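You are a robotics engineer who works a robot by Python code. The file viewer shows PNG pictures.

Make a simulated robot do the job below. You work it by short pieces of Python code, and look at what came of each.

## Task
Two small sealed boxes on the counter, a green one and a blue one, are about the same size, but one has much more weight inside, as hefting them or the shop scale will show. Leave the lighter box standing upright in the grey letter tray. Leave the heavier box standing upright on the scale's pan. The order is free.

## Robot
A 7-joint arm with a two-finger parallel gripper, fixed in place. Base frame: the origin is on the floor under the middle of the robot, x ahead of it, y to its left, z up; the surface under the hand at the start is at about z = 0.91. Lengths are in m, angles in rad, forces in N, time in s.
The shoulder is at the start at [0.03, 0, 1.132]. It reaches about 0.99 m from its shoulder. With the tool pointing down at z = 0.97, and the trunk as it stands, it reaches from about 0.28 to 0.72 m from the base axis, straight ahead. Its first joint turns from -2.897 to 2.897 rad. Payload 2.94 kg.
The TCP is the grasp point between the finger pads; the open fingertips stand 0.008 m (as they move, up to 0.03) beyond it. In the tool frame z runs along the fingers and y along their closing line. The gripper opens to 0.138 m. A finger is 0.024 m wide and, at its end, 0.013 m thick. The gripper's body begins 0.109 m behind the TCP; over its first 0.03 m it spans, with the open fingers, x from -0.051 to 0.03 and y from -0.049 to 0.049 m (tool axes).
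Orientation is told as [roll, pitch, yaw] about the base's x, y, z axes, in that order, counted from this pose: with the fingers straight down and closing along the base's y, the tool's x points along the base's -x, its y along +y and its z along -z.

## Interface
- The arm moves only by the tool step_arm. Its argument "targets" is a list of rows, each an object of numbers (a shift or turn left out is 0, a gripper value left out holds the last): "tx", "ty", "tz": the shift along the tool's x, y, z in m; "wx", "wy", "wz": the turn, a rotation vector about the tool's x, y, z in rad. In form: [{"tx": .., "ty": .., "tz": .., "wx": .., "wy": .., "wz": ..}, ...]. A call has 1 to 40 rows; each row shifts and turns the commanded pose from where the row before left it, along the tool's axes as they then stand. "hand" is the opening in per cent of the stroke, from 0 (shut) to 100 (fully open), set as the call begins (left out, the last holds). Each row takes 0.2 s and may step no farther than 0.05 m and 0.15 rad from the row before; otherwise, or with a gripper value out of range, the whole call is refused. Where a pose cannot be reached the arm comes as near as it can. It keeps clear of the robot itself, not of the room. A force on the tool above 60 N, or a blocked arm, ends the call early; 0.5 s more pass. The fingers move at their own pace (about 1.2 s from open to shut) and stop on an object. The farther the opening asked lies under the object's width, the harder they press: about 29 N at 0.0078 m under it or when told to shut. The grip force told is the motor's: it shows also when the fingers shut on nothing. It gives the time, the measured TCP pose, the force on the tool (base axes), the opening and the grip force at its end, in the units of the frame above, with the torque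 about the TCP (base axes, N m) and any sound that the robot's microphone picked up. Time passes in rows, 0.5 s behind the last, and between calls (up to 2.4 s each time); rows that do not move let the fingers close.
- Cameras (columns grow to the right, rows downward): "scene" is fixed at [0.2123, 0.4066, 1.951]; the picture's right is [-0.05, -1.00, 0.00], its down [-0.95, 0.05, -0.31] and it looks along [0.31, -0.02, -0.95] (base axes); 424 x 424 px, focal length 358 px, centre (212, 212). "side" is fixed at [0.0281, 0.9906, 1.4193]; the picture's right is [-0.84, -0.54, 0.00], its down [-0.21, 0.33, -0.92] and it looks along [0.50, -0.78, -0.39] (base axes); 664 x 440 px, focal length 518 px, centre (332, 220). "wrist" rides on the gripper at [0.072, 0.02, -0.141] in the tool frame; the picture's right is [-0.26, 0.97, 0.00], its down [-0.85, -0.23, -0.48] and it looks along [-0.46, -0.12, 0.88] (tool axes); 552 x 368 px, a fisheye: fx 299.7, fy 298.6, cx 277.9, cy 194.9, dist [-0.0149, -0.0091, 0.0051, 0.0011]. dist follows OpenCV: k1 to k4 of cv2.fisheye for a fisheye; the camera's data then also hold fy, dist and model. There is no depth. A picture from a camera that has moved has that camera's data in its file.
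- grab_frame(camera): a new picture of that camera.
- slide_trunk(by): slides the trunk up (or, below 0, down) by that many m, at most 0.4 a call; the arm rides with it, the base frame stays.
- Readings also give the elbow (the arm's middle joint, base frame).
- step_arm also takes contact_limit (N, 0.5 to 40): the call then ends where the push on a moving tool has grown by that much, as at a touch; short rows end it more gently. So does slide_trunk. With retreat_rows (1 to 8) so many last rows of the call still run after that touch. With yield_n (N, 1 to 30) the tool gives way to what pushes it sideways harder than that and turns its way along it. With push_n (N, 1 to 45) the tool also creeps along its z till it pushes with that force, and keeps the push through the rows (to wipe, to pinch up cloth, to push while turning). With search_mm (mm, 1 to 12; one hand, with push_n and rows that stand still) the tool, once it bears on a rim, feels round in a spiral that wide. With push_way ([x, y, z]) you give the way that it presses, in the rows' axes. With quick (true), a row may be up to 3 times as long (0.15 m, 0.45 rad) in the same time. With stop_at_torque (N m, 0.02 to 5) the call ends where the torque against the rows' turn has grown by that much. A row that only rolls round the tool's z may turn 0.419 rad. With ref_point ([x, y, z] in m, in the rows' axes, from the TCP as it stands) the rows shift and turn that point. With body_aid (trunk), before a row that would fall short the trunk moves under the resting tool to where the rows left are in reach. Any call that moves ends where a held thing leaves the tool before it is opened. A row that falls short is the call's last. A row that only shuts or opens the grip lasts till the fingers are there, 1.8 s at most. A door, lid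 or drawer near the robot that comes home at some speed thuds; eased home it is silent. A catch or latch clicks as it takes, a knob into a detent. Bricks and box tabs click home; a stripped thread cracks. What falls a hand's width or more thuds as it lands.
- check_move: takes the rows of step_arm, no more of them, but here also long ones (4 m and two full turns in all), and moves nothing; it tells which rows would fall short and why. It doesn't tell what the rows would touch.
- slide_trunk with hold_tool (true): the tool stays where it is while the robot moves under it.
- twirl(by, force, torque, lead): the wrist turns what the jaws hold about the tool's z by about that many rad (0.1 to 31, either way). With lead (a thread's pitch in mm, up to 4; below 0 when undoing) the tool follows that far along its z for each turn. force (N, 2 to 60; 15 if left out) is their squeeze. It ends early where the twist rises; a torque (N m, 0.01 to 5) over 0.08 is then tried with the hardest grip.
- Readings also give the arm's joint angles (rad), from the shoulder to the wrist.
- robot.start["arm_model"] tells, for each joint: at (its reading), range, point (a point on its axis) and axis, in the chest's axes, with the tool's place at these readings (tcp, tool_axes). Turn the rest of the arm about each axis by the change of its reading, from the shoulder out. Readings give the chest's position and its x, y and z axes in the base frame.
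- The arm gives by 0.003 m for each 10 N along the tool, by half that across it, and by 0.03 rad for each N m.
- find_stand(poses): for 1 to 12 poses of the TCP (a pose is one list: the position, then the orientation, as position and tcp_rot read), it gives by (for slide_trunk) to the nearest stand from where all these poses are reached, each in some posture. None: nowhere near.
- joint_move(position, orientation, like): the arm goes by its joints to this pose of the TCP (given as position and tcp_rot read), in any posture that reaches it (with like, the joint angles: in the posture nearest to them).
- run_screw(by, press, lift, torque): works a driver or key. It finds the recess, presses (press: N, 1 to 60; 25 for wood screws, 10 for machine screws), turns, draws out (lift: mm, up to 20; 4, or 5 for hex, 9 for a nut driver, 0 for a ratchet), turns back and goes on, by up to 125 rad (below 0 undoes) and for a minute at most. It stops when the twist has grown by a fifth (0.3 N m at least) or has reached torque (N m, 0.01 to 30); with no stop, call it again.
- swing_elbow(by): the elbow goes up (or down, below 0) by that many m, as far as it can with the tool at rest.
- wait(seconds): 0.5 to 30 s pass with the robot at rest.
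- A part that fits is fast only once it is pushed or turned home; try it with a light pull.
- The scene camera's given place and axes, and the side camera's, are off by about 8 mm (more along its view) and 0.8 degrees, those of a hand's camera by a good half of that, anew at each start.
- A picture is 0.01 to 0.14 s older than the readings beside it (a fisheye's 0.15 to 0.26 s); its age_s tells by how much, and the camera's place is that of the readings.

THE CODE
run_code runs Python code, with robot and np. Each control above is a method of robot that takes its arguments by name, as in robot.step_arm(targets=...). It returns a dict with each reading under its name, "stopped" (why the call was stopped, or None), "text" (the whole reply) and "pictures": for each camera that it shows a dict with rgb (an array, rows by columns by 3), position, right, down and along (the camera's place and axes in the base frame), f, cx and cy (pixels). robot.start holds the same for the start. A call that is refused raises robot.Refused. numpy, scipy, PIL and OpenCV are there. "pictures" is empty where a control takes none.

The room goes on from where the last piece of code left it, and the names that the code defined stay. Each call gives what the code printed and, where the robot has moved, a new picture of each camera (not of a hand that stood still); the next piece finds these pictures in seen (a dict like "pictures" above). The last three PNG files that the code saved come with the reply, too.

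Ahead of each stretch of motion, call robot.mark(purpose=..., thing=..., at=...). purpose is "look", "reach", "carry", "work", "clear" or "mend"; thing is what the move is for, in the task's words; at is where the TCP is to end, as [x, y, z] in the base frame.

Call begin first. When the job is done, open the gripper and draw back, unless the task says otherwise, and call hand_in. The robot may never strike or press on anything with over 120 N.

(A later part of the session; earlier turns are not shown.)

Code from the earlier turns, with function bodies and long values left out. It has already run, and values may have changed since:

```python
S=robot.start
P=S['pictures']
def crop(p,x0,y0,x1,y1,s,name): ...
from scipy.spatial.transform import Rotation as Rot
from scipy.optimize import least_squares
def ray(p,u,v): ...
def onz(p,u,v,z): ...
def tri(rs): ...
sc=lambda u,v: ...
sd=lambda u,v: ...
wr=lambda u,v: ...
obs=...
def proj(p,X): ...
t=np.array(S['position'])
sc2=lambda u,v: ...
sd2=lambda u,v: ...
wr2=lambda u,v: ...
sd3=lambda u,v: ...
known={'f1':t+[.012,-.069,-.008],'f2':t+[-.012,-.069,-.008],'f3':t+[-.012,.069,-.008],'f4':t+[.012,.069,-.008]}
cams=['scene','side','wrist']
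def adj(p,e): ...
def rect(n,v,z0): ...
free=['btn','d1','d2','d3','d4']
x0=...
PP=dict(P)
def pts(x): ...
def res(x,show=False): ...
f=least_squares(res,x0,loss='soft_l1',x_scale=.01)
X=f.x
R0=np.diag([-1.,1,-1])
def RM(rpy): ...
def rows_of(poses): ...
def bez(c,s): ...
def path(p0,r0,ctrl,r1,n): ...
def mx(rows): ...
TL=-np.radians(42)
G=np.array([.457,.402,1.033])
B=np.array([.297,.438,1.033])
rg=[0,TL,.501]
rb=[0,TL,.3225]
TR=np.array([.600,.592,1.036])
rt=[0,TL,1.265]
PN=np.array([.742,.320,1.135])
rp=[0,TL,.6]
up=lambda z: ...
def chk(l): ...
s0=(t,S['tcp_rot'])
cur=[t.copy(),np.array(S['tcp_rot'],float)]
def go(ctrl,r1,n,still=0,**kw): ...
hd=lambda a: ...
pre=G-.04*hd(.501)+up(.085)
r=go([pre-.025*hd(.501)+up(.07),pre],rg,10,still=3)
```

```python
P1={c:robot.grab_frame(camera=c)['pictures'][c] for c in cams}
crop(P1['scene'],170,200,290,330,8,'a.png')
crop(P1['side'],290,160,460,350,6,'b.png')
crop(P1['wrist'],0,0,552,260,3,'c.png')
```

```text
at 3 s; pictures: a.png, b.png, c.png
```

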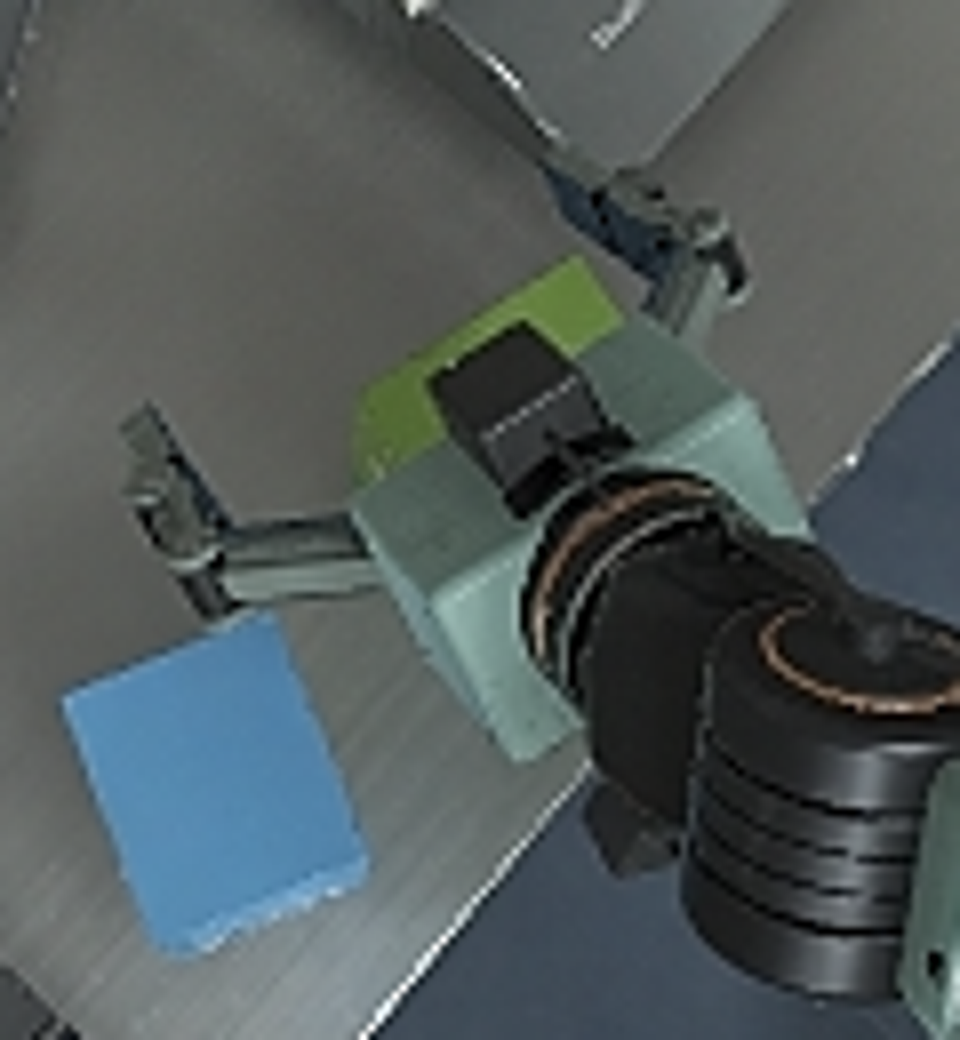

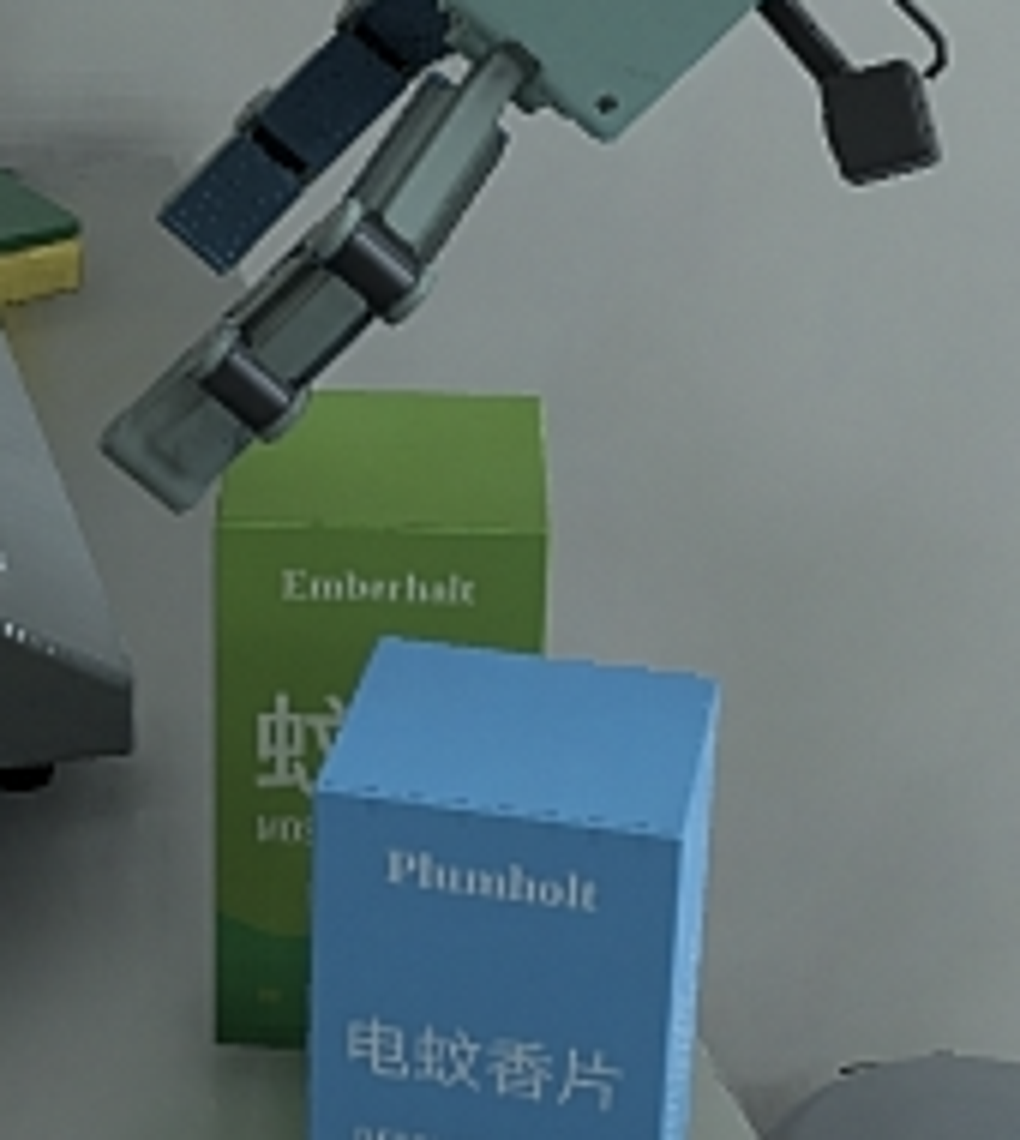

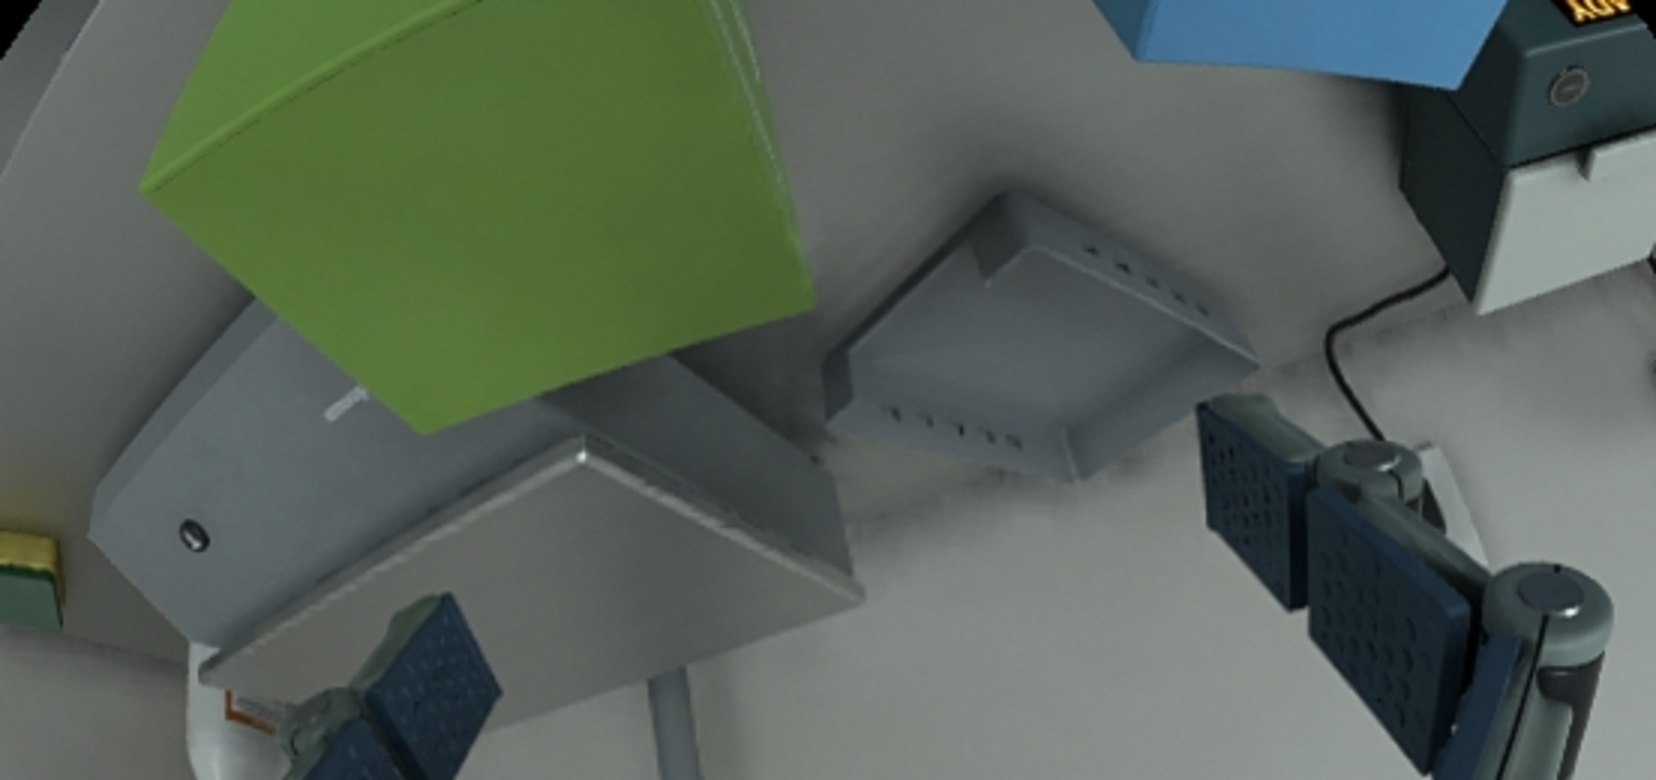

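```python
PP.update({c+'_1':P1[c] for c in cams})
s1=lambda u,v:('scene_1',170+u/8,200+v/8)
d1=lambda u,v:('side_1',290+u/6,160+v/6)
w1=lambda u,v:('wrist_1',u/3,v/3)
obs.update({'hA':[s1(360,393),d1(216,524),w1(816,308)],'hB':[s1(578,255),w1(424,435)],'hC':[d1(541,396),w1(138,188)],'hD':[d1(549,530)],'hA0':[d1(217,1043)],
'f5':[d1(158,220)],'f6':[d1(222,276)]})
obs['bA'].append(w1(1458,90));obs['bB'].append(w1(1138,60));obs['pA'].append(w1(864,600));obs['pD'].append(w1(583,455));obs['pC'].append(w1(200,682));obs['btn'].append(w1(194,535))
obs['tA'].append(w1(1262,365));obs['tB'].append(w1(1078,484));obs['tC'].append(w1(824,427));obs['tD'].append(w1(1032,243))
Rn=RM(r['tcp_rot']);known['f5']=np.array(r['position'])+Rn@[-.012,-.069,.008];known['f6']=np.array(r['position'])+Rn@[.012,-.069,.008]
pts0=pts
def pts(x):
    o=pts0(x);o.update(rect('h',np.r_[x[58:61],x[21:24]],x[42]));return o
f=least_squares(res,np.r_[X,.4,.33,.5],loss='soft_l1',x_scale=.01);X2=f.x;res(X2,True)
print();print(X2[:18].reshape(3,6));print(X2[18:42].reshape(4,6),X2[42]);print(X2[58:])
O=pts(X2);a=X2[60]
for k in ['bA','bB','bC','bD']:
    d=O[k]-np.r_[X2[58:60],0];print(k,d@hd(a),d@hd(a+np.pi/2))
```

```text
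gA scene [ 0.3 -0.5]; gA side [0.  0.2]; gB scene [-0.1  0.1]; gB side [ 0.  -0.1]; gB wrist [0.4 0.2]; gC scene [ 0.  -0.2]; gC side [-0.1 -0.2]; gC wrist [0.1 0.1]; gD scene [-0.4 -0.4]; gD side [0.1 0.2]; gD wrist [ 0.2 -0.1]; gD0 scene [-0.2  0. ]; gD0 side [-0.3 -0. ]; gD0 wrist [-0.4 -0.6]; bA scene [-0.1 -0.4]; bA side [0.1 0. ]; bA wrist [-0.   0.2]; bA wrist_1 [-0.1 -0.3]; bB scene [0.3 0. ]; bB side [ 0.1 -0.2]; bB wrist [0.2 0.2]; bB wrist_1 [ 0.2 -0. ]; bC scene [0.1 0.2]; bC side [-0.5 -0.3]; bD scene [-0.6  0.6]; bD side [0.4 0. ]; gA0 side [ 0.3 -0.4]; gC0 wrist [-0.5 -0.1]; bA0 side [ 0.2 -0.1]; bD0 side [-0.9  0.1]; bB0 wrist [0.  0.4]; bC0 wrist [-0.4 -0.2]; pA scene [ 0.2 -0.2]; pA side [-0.1  0.1]; pA wrist [-0.3 -0.1]; pA wrist_1 [0.4 0.5]; pB scene [-0.3 -0.2]; pB side [0.2 0.9]; pB wrist [-0.4 -1. ]; pC scene [ 0.2 -0.4]; pC side [-0.1  0.2]; pC wrist [0.5 0.4]; pC wrist_1 [-0.6 -0.3]; pD scene [-0.3  0.3]; pD side [0.5 0. ]; pD wrist [0.2 0.1]; pD wrist_1 [-0.1  0.3]; btn scene [0.3 0. ]; btn side [-0.   0.2]; btn wrist [0.4 0. ]; btn wrist_1 [-0.2  0.1]; tA scene [-0.4  0.8]; tA side [-0.   0.4]; tA wrist [0.1 0.3]; tA wrist_1 [ 0.1 -0.1]; tB scene [0.  0.3]; tB side [-0.  -0.5]; tB wrist_1 [-0.4 -0.6]; tC scene [0.5 0.5]; tC side [-0.2 -0. ]; tC wrist_1 [ 0.  -0.2]; tD scene [ 0.4 -1.4]; tD side [ 0.3 -0.1]; tD wrist [1.  0.3]; tD wrist_1 [-0.   0.2]; d1 scene [0.1 0.1]; d1 side [-0.1 -0. ]; d2 scene [0.1 0.1]; d2 side [-0.1 -0. ]; d3 scene [0. 0.]; d3 side [-0. -0.]; d4 scene [0.2 0.2]; d4 side [-0.2 -0.1]; f1 side [ 0.3 -0.5]; f1 wrist [ 1.4 -0.9]; f2 side [ 0.1 -0. ]; f2 wrist [ 1.2 -0.6]; f3 scene [ 0.3 -1.1]; f3 side [ 0.2 -0.2]; f3 wrist [-1.7  0.7]; f4 wrist [-1.3  1. ]; hA scene_1 [-0.2  0. ]; hA side_1 [ 0.1 -0.4]; hA wrist_1 [-0.1 -0.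 ]; hB scene_1 [-0.1 -0. ]; hB wrist_1 [ 0.1 -0.3]; hC side_1 [0.  0.2]; hC wrist_1 [-0.1  0.1]; hD side_1 [0.  0.4]; hA0 side_1 [-0.2 -0. ]; f5 side_1 [0.3 0.2]; f6 side_1 [0.6 0.5]; 
[[-0.0006 -0.006   0.002   0.0027  0.0033  0.0122]
 [ 0.0082 -0.0036  0.0116 -0.0109  0.0046 -0.0038]
 [ 0.0027  0.0002  0.0112  0.0032  0.0017  0.0002]]
[[0.4561 0.403  0.5012 0.0835 0.0831 1.0698]
 [0.2964 0.4388 0.3207 0.078  0.0685 1.0699]
 [0.7477 0.3267 0.7867 0.2253 0.3143 1.013 ]
 [0.6002 0.5976 1.2659 0.1955 0.1454 0.9489]] 0.9118676742041769
[0.3938 0.3316 0.5052]
bA 0.011260838406576133 0.167516138733641
bB -0.0013131054573733555 0.10016203087522414
bC -0.07796989976492988 0.11447263878112462
bD -0.0653959559009804 0.18182674663954146
at 3 s; pictures: none, as the robot has not moved
```

```python
G=np.array([.3938,.3316,1.037]);rg=[0,TL,.505]
robot.mark(purpose='reach',thing='green box',at=G.tolist())
r=go([G+up(.083),G+up(.075),G],rg,8,still=4,hand=84)
base=r
```

```text
t: 7.4
position: [0.393, 0.3315, 1.0379]
tcp_rot: [0.003, -0.733, 0.499]
contact_force: [0.0, -0.5, -0.4]
mean force: [0.06, 0.01, -0.1]
moment: [0.0, 0.04, -0.03]
width: 0.1162
grasp_force: 0.1
joint angles: [0.316, 0.3, 1.302, 2.356, -1.67, 0.529, 1.841]
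elbow: [0.1498, -0.0041, 1.4755]
joints allow a turn about the tool's z of: [1.222, -4.887]
trunk travel left (down, up): [-0.353, 0.101]
chest position: [-0.0005, -0.0008, 1.1326]
chest axes: [[1.0, 0.0, 0.0], [0.0, 1.0, 0.0], [0.0, 0.0, 1.0]]
at 7 s; pictures: scene, wrist, side
```

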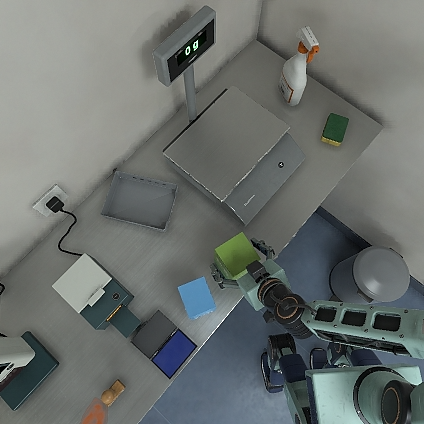

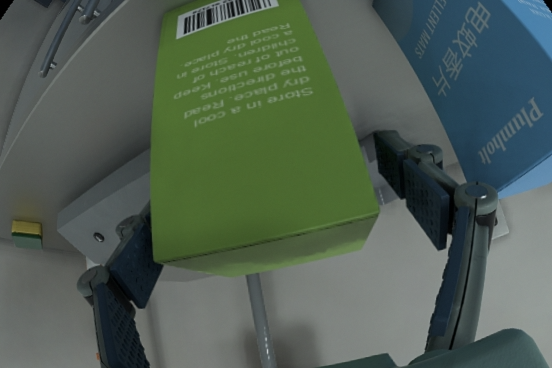

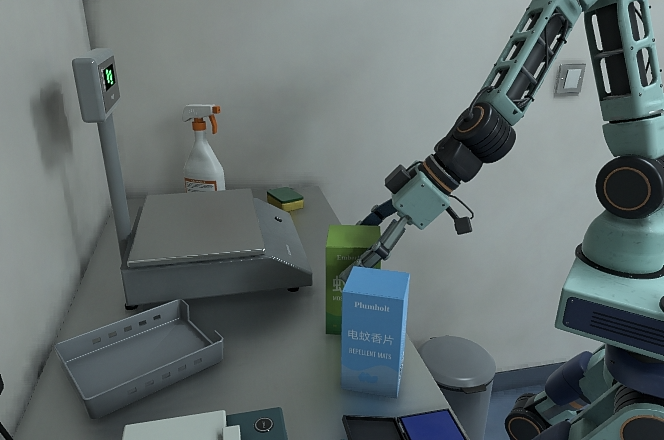

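```python
r=robot.step_arm(targets=[{'tx':0.}],hand=53);print(r['text'],'\n')
if .076<r['width']<.09:
    robot.mark(purpose='carry',thing='green box',at=(G+up(.07)).tolist())
    r=go([G+up(.07)],rg,5,still=6)
```

```text
t: 8.4
position: [0.393, 0.3312, 1.0384]
tcp_rot: [0.001, -0.733, 0.5]
contact_force: [0.7, -1.4, -0.3]
mean force: [-0.16, -0.27, 0.47]
moment: [-0.12, -0.07, -0.09]
width: 0.0831
grasp_force: 28.1
joint angles: [0.314, 0.298, 1.302, 2.354, -1.667, 0.532, 1.84]
elbow: [0.15, -0.0035, 1.4753]
joints allow a turn about the tool's z of: [1.222, -4.887]
trunk travel left (down, up): [-0.353, 0.101]
chest position: [-0.0005, -0.0009, 1.1327]
chest axes: [[1.0, 0.0, 0.0001], [0.0, 1.0, 0.0002], [-0.0001, -0.0002, 1.0]] 

t: 10.7
position: [0.3934, 0.3309, 1.1074]
tcp_rot: [0.003, -0.732, 0.498]
contact_force: [-0.6, 0.7, -3.3]
mean force: [-0.23, 0.01, -2.93]
moment: [0.02, -0.02, 0.01]
width: 0.0831
grasp_force: 27.5
joint angles: [0.817, 0.234, 1.81, 2.264, -1.218, 0.534, 1.393]
elbow: [0.1031, -0.0311, 1.4842]
joints allow a turn about the tool's z of: [1.745, -4.538]
trunk travel left (down, up): [-0.353, 0.101]
chest position: [-0.0002, 0.0003, 1.133]
chest axes: [[1.0, 0.0, -0.0002], [0.0, 1.0, -0.0002], [0.0002, 0.0002, 1.0]]
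at 11 s; pictures: scene, wrist, side
```

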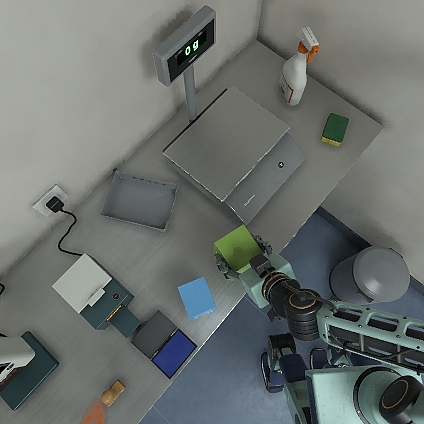

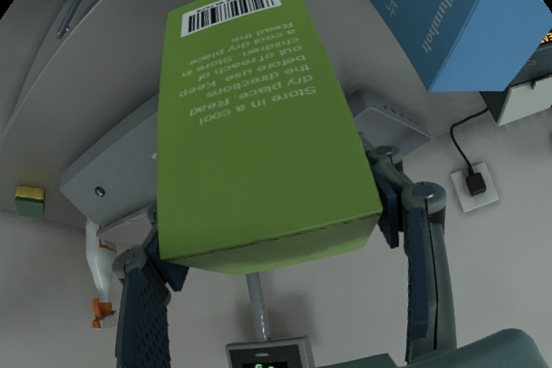

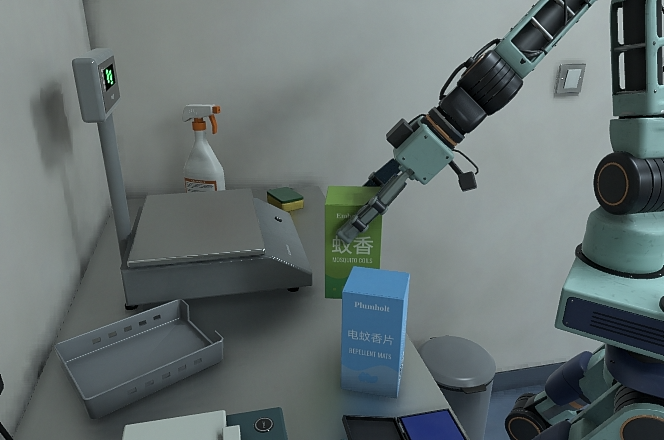

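```python
PN=np.array([.725,.335,1.139]);rp=[0,TL,.56]
ctrl=[[.42,.332,1.23],[.712,.335,1.24],PN+up(.016)]
c=robot.check_move(targets=rows_of(path(cur[0],cur[1],ctrl,rp,14)+[(PN-up(.01),RM(rp))]))['text'];print(c)
if 'every row' in c:
    robot.mark(purpose='carry',thing='green box',at=PN.tolist())
    r=go(ctrl,rp,14)
```

```text
every row is in reach
t: 14.5
position: [0.7255, 0.3342, 1.1563]
tcp_rot: [0.004, -0.735, 0.556]
contact_force: [-0.6, 0.5, -3.4]
moment: [-0.03, 0.01, 0.04]
width: 0.0831
grasp_force: 27.2
joint angles: [0.171, 0.955, 1.271, 1.157, -1.178, 0.894, 0.435]
elbow: [0.3307, -0.0197, 1.3338]
joints allow a turn about the tool's z of: [3.491, -3.491]
trunk travel left (down, up): [-0.353, 0.101]
chest position: [-0.0001, 0.0003, 1.1329]
chest axes: [[1.0, 0.0, -0.0003], [0.0, 1.0, -0.0002], [0.0003, 0.0002, 1.0]]
at 15 s; pictures: scene, wrist, side
```

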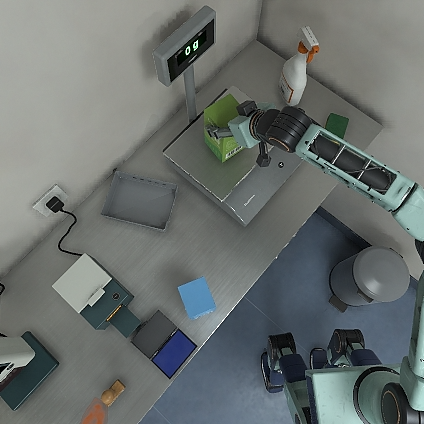

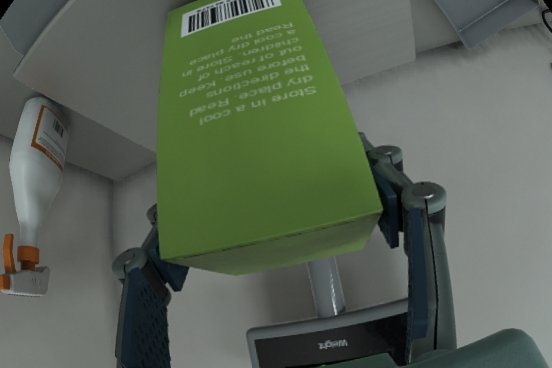

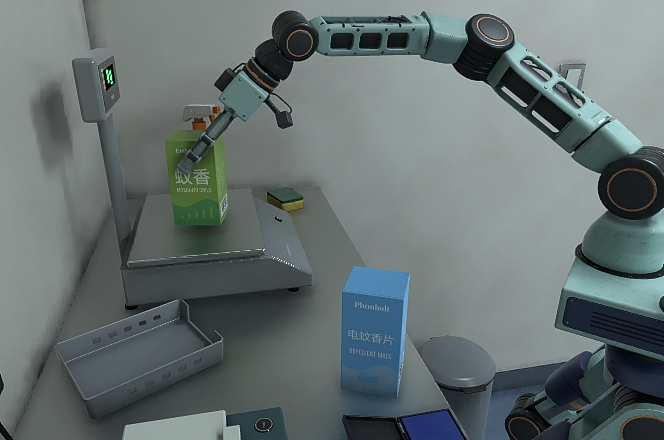

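```python
r=go([PN-up(.006)],rp,8,contact_limit=3.5)
```

```text
t: 16.3
position: [0.7254, 0.334, 1.143]
tcp_rot: [0.004, -0.736, 0.559]
contact_force: [-0.3, 0.2, -2.4]
moment: [0.0, -0.01, 0.01]
width: 0.0831
grasp_force: 27.3
joint angles: [0.175, 0.96, 1.251, 1.182, -1.187, 0.866, 0.45]
elbow: [0.3336, -0.0196, 1.3287]
joints allow a turn about the tool's z of: [3.665, -3.491]
trunk travel left (down, up): [-0.353, 0.1]
chest position: [-0.0002, 0.0003, 1.1329]
chest axes: [[1.0, 0.0, -0.0003], [0.0, 1.0, -0.0001], [0.0003, 0.0001, 1.0]]
stopped in row 6: the force on the tool changed by as much as was asked; the commanded pose now lies on the row's line, as far along as the tool got
at 16 s; pictures: scene, wrist, side
```

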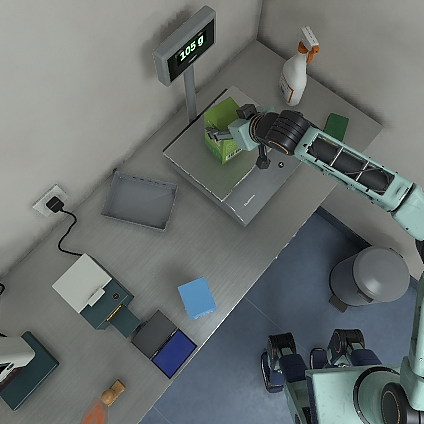

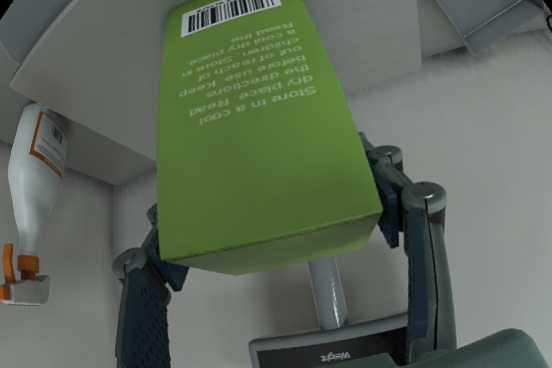

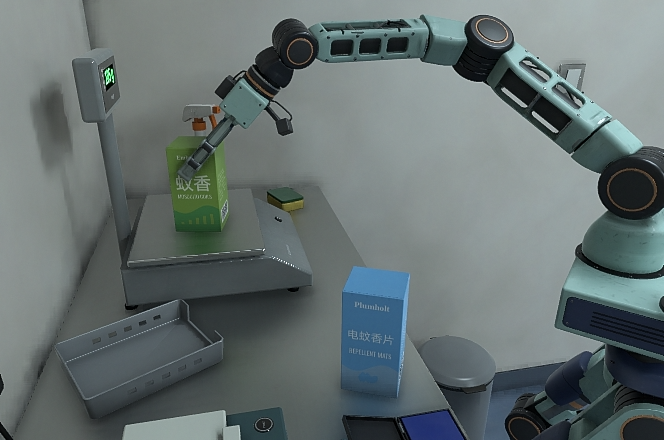

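```python
B=np.array([.2964,.4388,1.037]);rb=[0,TL,.323]
TR=np.array([.600,.596,1.041]);rt=[0,TL,1.266]
p0=cur[0];ctrl=[p0-.1*hd(.56)+up(.06),p0-.25*hd(.56)+up(.08),B+up(.17),B+up(.085)]
c=robot.check_move(targets=rows_of(path(cur[0],cur[1],ctrl,rb,19)+[(B,RM(rb)),(B+up(.08),RM(rb)),(TR+up(.08),RM(rt)),(TR-up(.01),RM(rt))]))['text'];print(c,mx(rows_of(path(cur[0],cur[1],ctrl,rb,19))))
if 'every row' in c and mx(rows_of(path(cur[0],cur[1],ctrl,rb,19)))[0]<.05:
    robot.mark(purpose='clear',thing='green box',at=p0.tolist())
    r=robot.step_arm(targets=[{'tx':0.}],hand=84);print(r['text'],'\n')
    if r['width']>.108:
        robot.mark(purpose='reach',thing='blue box',at=B.tolist())
        r=go(ctrl,rb,19)
```

```text
every row is in reach (np.float64(0.042825178114760526), np.float64(0.016636111185365694))
t: 17.4
position: [0.7254, 0.334, 1.1429]
tcp_rot: [0.004, -0.736, 0.559]
contact_force: [-0.4, -0.2, -0.5]
mean force: [-0.14, 0.18, -0.28]
moment: [0.0, -0.01, 0.03]
width: 0.1157
grasp_force: 0.1
joint angles: [0.175, 0.96, 1.251, 1.182, -1.187, 0.866, 0.45]
elbow: [0.333, -0.0175, 1.3308]
joints allow a turn about the tool's z of: [3.665, -3.491]
trunk travel left (down, up): [-0.353, 0.1]
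chest position: [-0.0004, 0.0002, 1.1329]
chest axes: [[1.0, 0.0, 0.0], [0.0, 1.0, 0.0], [0.0, 0.0, 1.0]] 

t: 22.2
position: [0.2971, 0.4402, 1.1201]
tcp_rot: [-0.011, -0.735, 0.333]
contact_force: [0.4, -0.1, -0.2]
moment: [-0.01, 0.0, -0.03]
width: 0.1157
grasp_force: 0.0
joint angles: [-0.278, 0.312, 1.216, 2.016, -1.201, 1.035, 1.784]
elbow: [0.1394, 0.0615, 1.4716]
joints allow a turn about the tool's z of: [1.222, -4.887]
trunk travel left (down, up): [-0.353, 0.1]
chest position: [-0.0004, 0.0002, 1.1328]
chest axes: [[1.0, 0.0, 0.0], [0.0, 1.0, 0.0], [0.0, 0.0, 1.0]]
at 22 s; pictures: scene, wrist, side
```

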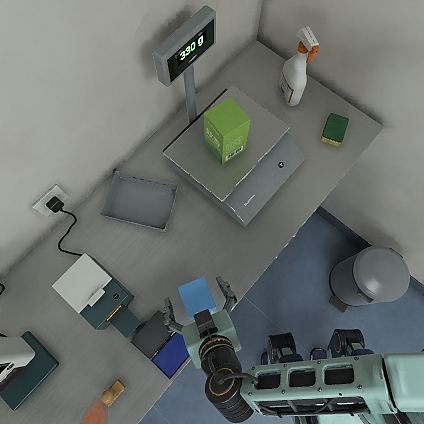

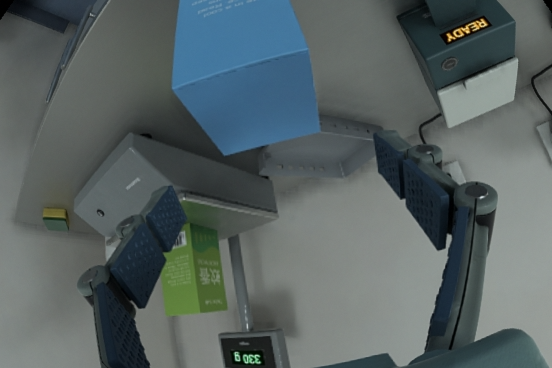

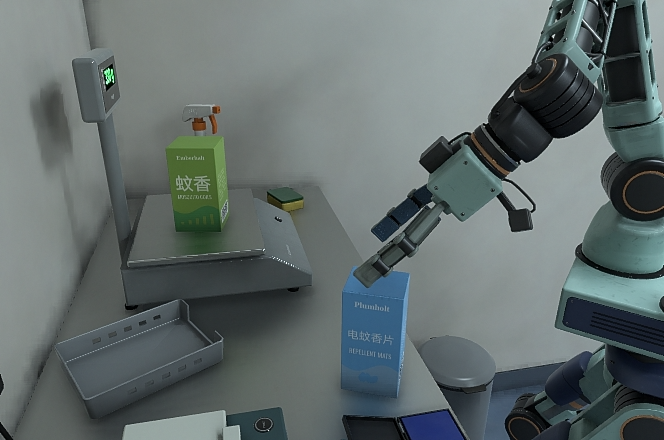

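```python
W=adj(seen['wrist'],X2[12:18]);print({k:proj(W,O[k]) for k in ['bA','bB','bC','bD']})
r=go([B],rb,6,still=3,hand=76)
if not r['stopped']:
    r=robot.step_arm(targets=[{'tx':0.}],hand=43);print(r['text'],'\n')
    gb=r
    if .061<r['width']<.075:
        robot.mark(purpose='carry',thing='blue box',at=(B+up(.07)).tolist())
        r=go([B+up(.07)],rb,5,still=6)
```

```text
{'bA': array([321.7072, 131.1001]), 'bB': array([225.8205, 154.7999]), 'bC': array([173.8799,  88.0693]), 'bD': array([310.6819,  48.5245])}
t: 24.1
position: [0.296, 0.44, 1.0357]
tcp_rot: [-0.006, -0.731, 0.325]
contact_force: [-0.1, 0.4, -0.9]
mean force: [0.06, 0.09, -0.01]
moment: [0.04, 0.03, 0.01]
width: 0.1047
grasp_force: 0.0
joint angles: [-0.436, 0.478, 1.063, 2.114, -1.445, 1.035, 2.053]
elbow: [0.1795, 0.1026, 1.4452]
joints allow a turn about the tool's z of: [0.873, -5.061]
trunk travel left (down, up): [-0.353, 0.1]
chest position: [-0.0004, 0.0002, 1.1329]
chest axes: [[1.0, 0.0, 0.0], [0.0, 1.0, 0.0], [0.0, 0.0, 1.0]] 

t: 25.5
position: [0.2959, 0.4399, 1.0362]
tcp_rot: [-0.006, -0.731, 0.326]
contact_force: [0.3, 0.1, 0.5]
mean force: [-0.05, 0.0, 0.22]
moment: [-0.03, -0.02, 0.0]
width: 0.0663
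grasp_force: 25.7
joint angles: [-0.438, 0.478, 1.063, 2.114, -1.445, 1.035, 2.053]
elbow: [0.1795, 0.1026, 1.4452]
joints allow a turn about the tool's z of: [0.873, -5.061]
trunk travel left (down, up): [-0.353, 0.1]
chest position: [-0.0004, 0.0002, 1.1328]
chest axes: [[1.0, 0.0, 0.0], [0.0, 1.0, 0.0], [0.0, 0.0, 1.0]] 

t: 27.8
position: [0.296, 0.4391, 1.1066]
tcp_rot: [-0.006, -0.731, 0.326]
contact_force: [1.4, -0.5, -0.2]
mean force: [0.05, -0.01, -0.64]
moment: [-0.03, -0.01, 0.0]
width: 0.0663
grasp_force: 24.0
joint angles: [-0.305, 0.34, 1.192, 2.033, -1.237, 1.037, 1.831]
elbow: [0.1442, 0.0733, 1.4676]
joints allow a turn about the tool's z of: [1.222, -4.887]
trunk travel left (down, up): [-0.353, 0.1]
chest position: [-0.0004, 0.0002, 1.1327]
chest axes: [[1.0, 0.0, 0.0], [0.0, 1.0, -0.0001], [0.0, 0.0001, 1.0]]
at 28 s; pictures: scene, wrist, side
```

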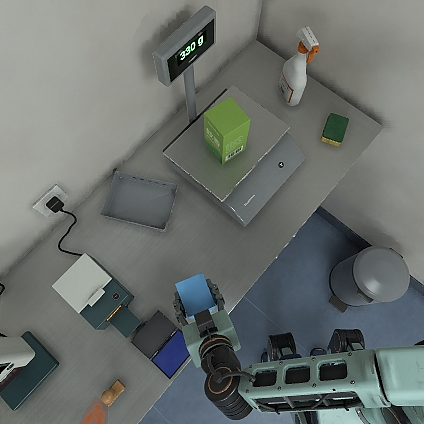

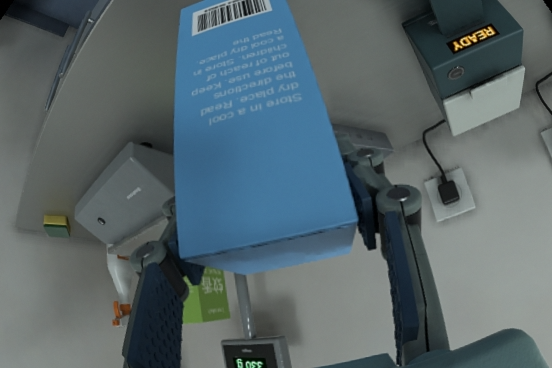

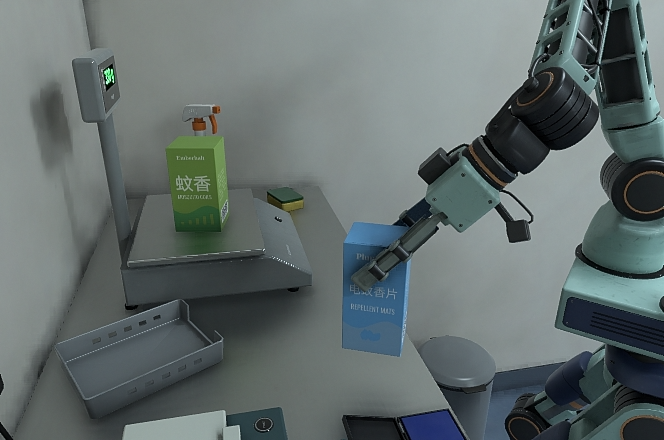

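```python
TR=np.array([.599,.594,1.040])
ctrl=[[.47,.48,1.125],TR+up(.085),TR+up(.045)]
ps=path(cur[0],cur[1],ctrl,rt,14)
c=robot.check_move(targets=rows_of(ps+[(TR-up(.01),RM(rt))]))['text'];print(c)
if 'every row' in c:
    robot.mark(purpose='carry',thing='blue box',at=TR.tolist())
    r=go(ctrl,rt,14)
```

```text
every row is in reach
t: 31.1
position: [0.5987, 0.594, 1.0849]
tcp_rot: [-0.003, -0.729, 1.267]
contact_force: [0.1, -0.6, -0.8]
moment: [0.01, -0.02, -0.01]
width: 0.0663
grasp_force: 24.1
joint angles: [-0.297, 1.248, 1.382, 0.784, -1.054, 0.955, -0.241]
elbow: [0.3484, 0.1333, 1.2424]
joints allow a turn about the tool's z of: [3.491, -2.793]
trunk travel left (down, up): [-0.353, 0.1]
chest position: [-0.0004, 0.0002, 1.1328]
chest axes: [[1.0, 0.0, 0.0], [0.0, 1.0, 0.0], [0.0, 0.0, 1.0]]
at 31 s; pictures: scene, wrist, side
```

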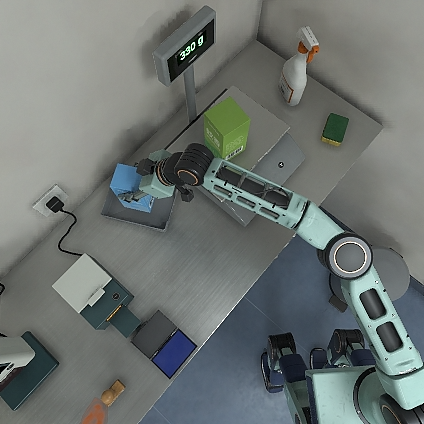

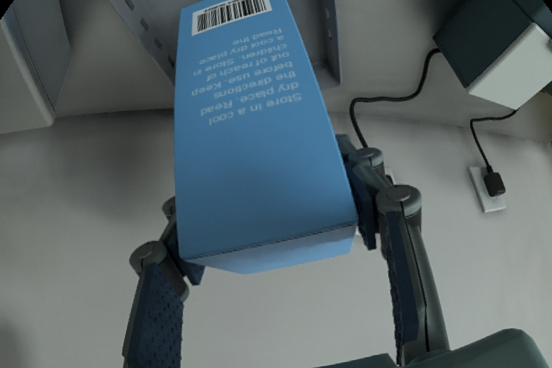

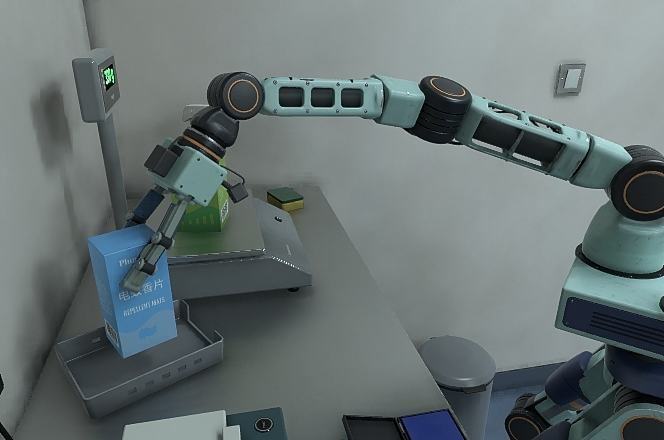

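```python
r=go([TR-up(.008)],rt,10,contact_limit=3.5)
```

```text
t: 33.8
position: [0.5981, 0.5943, 1.0411]
tcp_rot: [-0.007, -0.729, 1.271]
contact_force: [-0.4, -0.3, 1.0]
moment: [0.05, -0.08, 0.0]
width: 0.0663
grasp_force: 24.0
joint angles: [-0.265, 1.299, 1.368, 0.867, -1.103, 0.876, -0.204]
elbow: [0.3611, 0.1259, 1.2227]
joints allow a turn about the tool's z of: [3.84, -2.793]
trunk travel left (down, up): [-0.353, 0.101]
chest position: [-0.0004, 0.0001, 1.1327]
chest axes: [[1.0, 0.0, 0.0], [0.0, 1.0, 0.0001], [0.0, -0.0001, 1.0]]
stopped in row 10: the force on the tool changed by as much as was asked; the commanded pose now lies on the row's line, as far along as the tool got
at 34 s; pictures: scene, wrist, side
```

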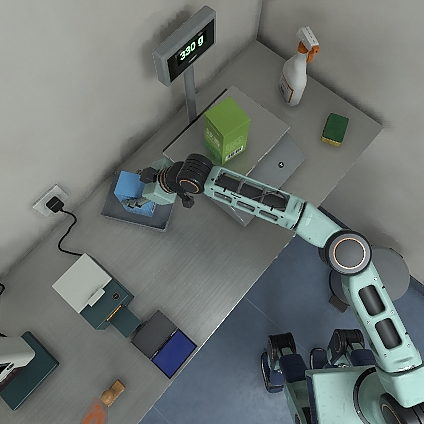

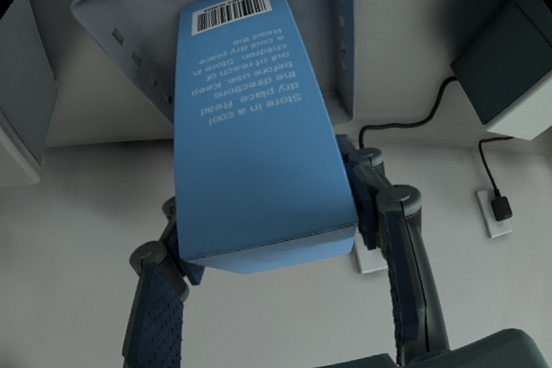

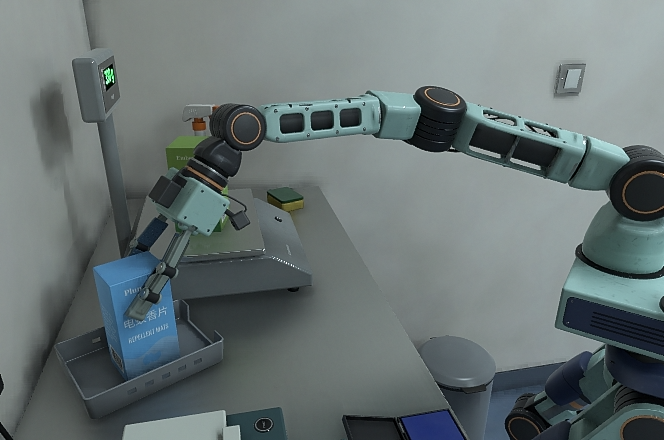

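```python
p0=cur[0];E=np.array([.49,.48,1.2]);ctrl=[p0-.03*hd(1.266)+up(.06),p0-.06*hd(1.266)+up(.13),E]
c=robot.check_move(targets=rows_of(path(cur[0],cur[1],ctrl,cur[1],9)))['text'];print(c)
if 'every row' in c:
    robot.mark(purpose='clear',thing='blue box',at=E.tolist())
    r=robot.step_arm(targets=[{'tx':0.}],hand=80);print(r['width'])
    if r['width']>.1: r=go(ctrl,cur[1].copy(),9)
P2={c:robot.grab_frame(camera=c)['pictures'][c] for c in cams}
crop(P2['side'],30,110,330,430,3,'b.png')
```

```text
every row is in reach
0.1104
t: 37.0
position: [0.4904, 0.4798, 1.1998]
tcp_rot: [-0.002, -0.733, 1.265]
contact_force: [-0.4, 0.4, 0.3]
moment: [0.0, -0.01, 0.0]
width: 0.1104
grasp_force: 0.2
joint angles: [0.192, 0.925, 1.6, 1.459, -0.97, 0.93, 0.054]
elbow: [0.318, -0.0216, 1.3461]
joints allow a turn about the tool's z of: [3.84, -3.142]
trunk travel left (down, up): [-0.353, 0.101]
chest position: [-0.0005, 0.0001, 1.1334]
chest axes: [[1.0, 0.0, 0.0001], [0.0, 1.0, 0.0001], [-0.0001, -0.0001, 1.0]]
at 37 s; pictures: scene, wrist, side, b.png
```

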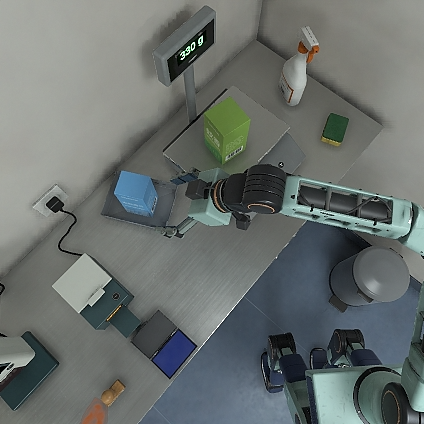

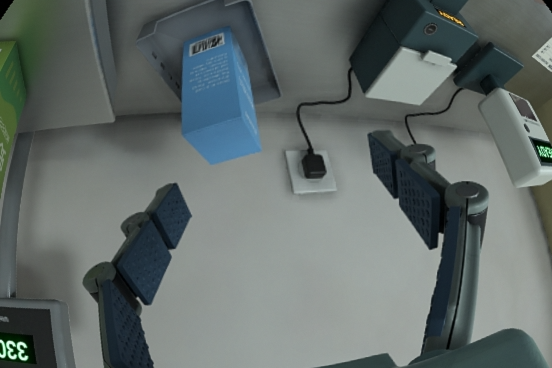

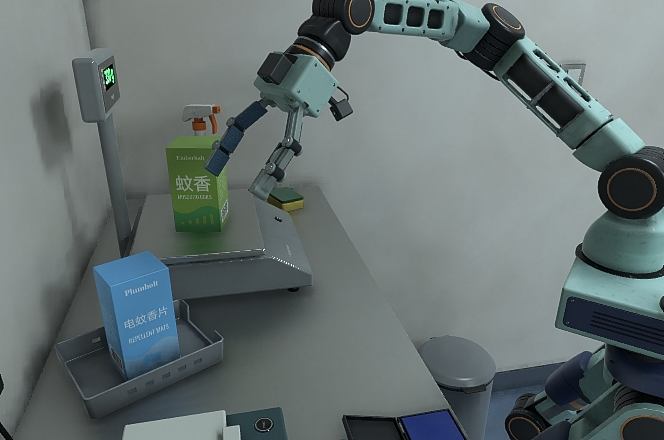

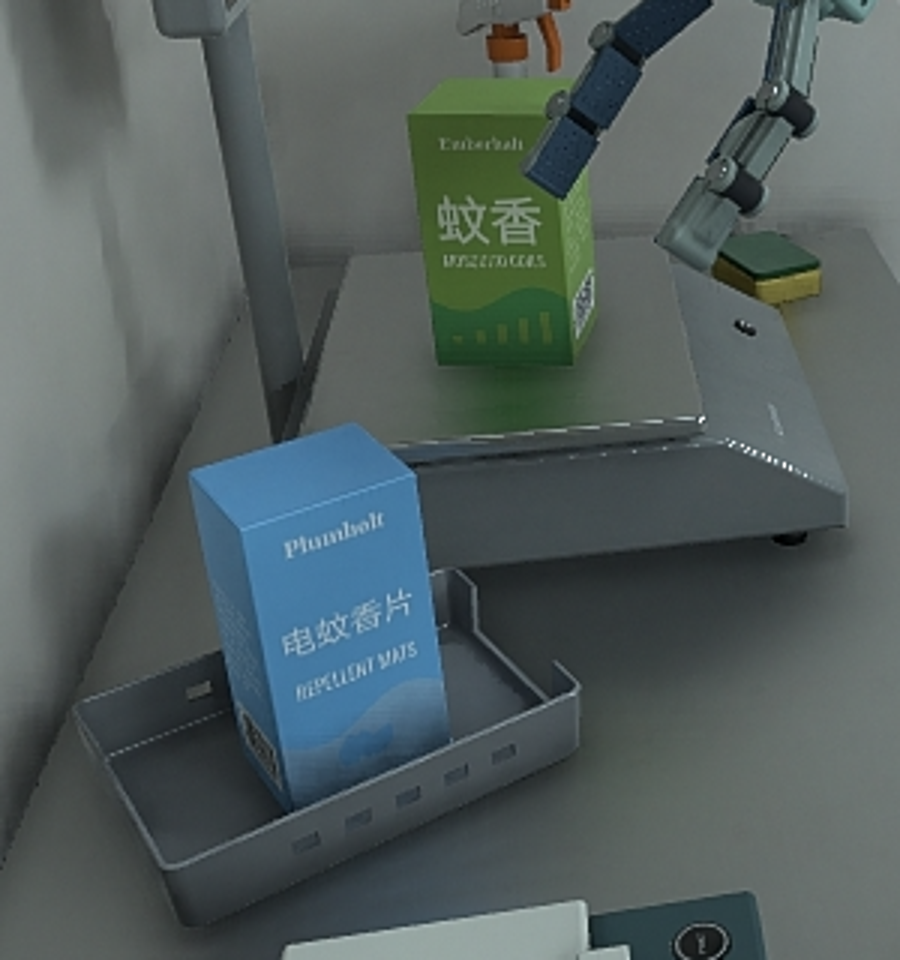

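Request:
hand_in()

```text
Handed in.
```

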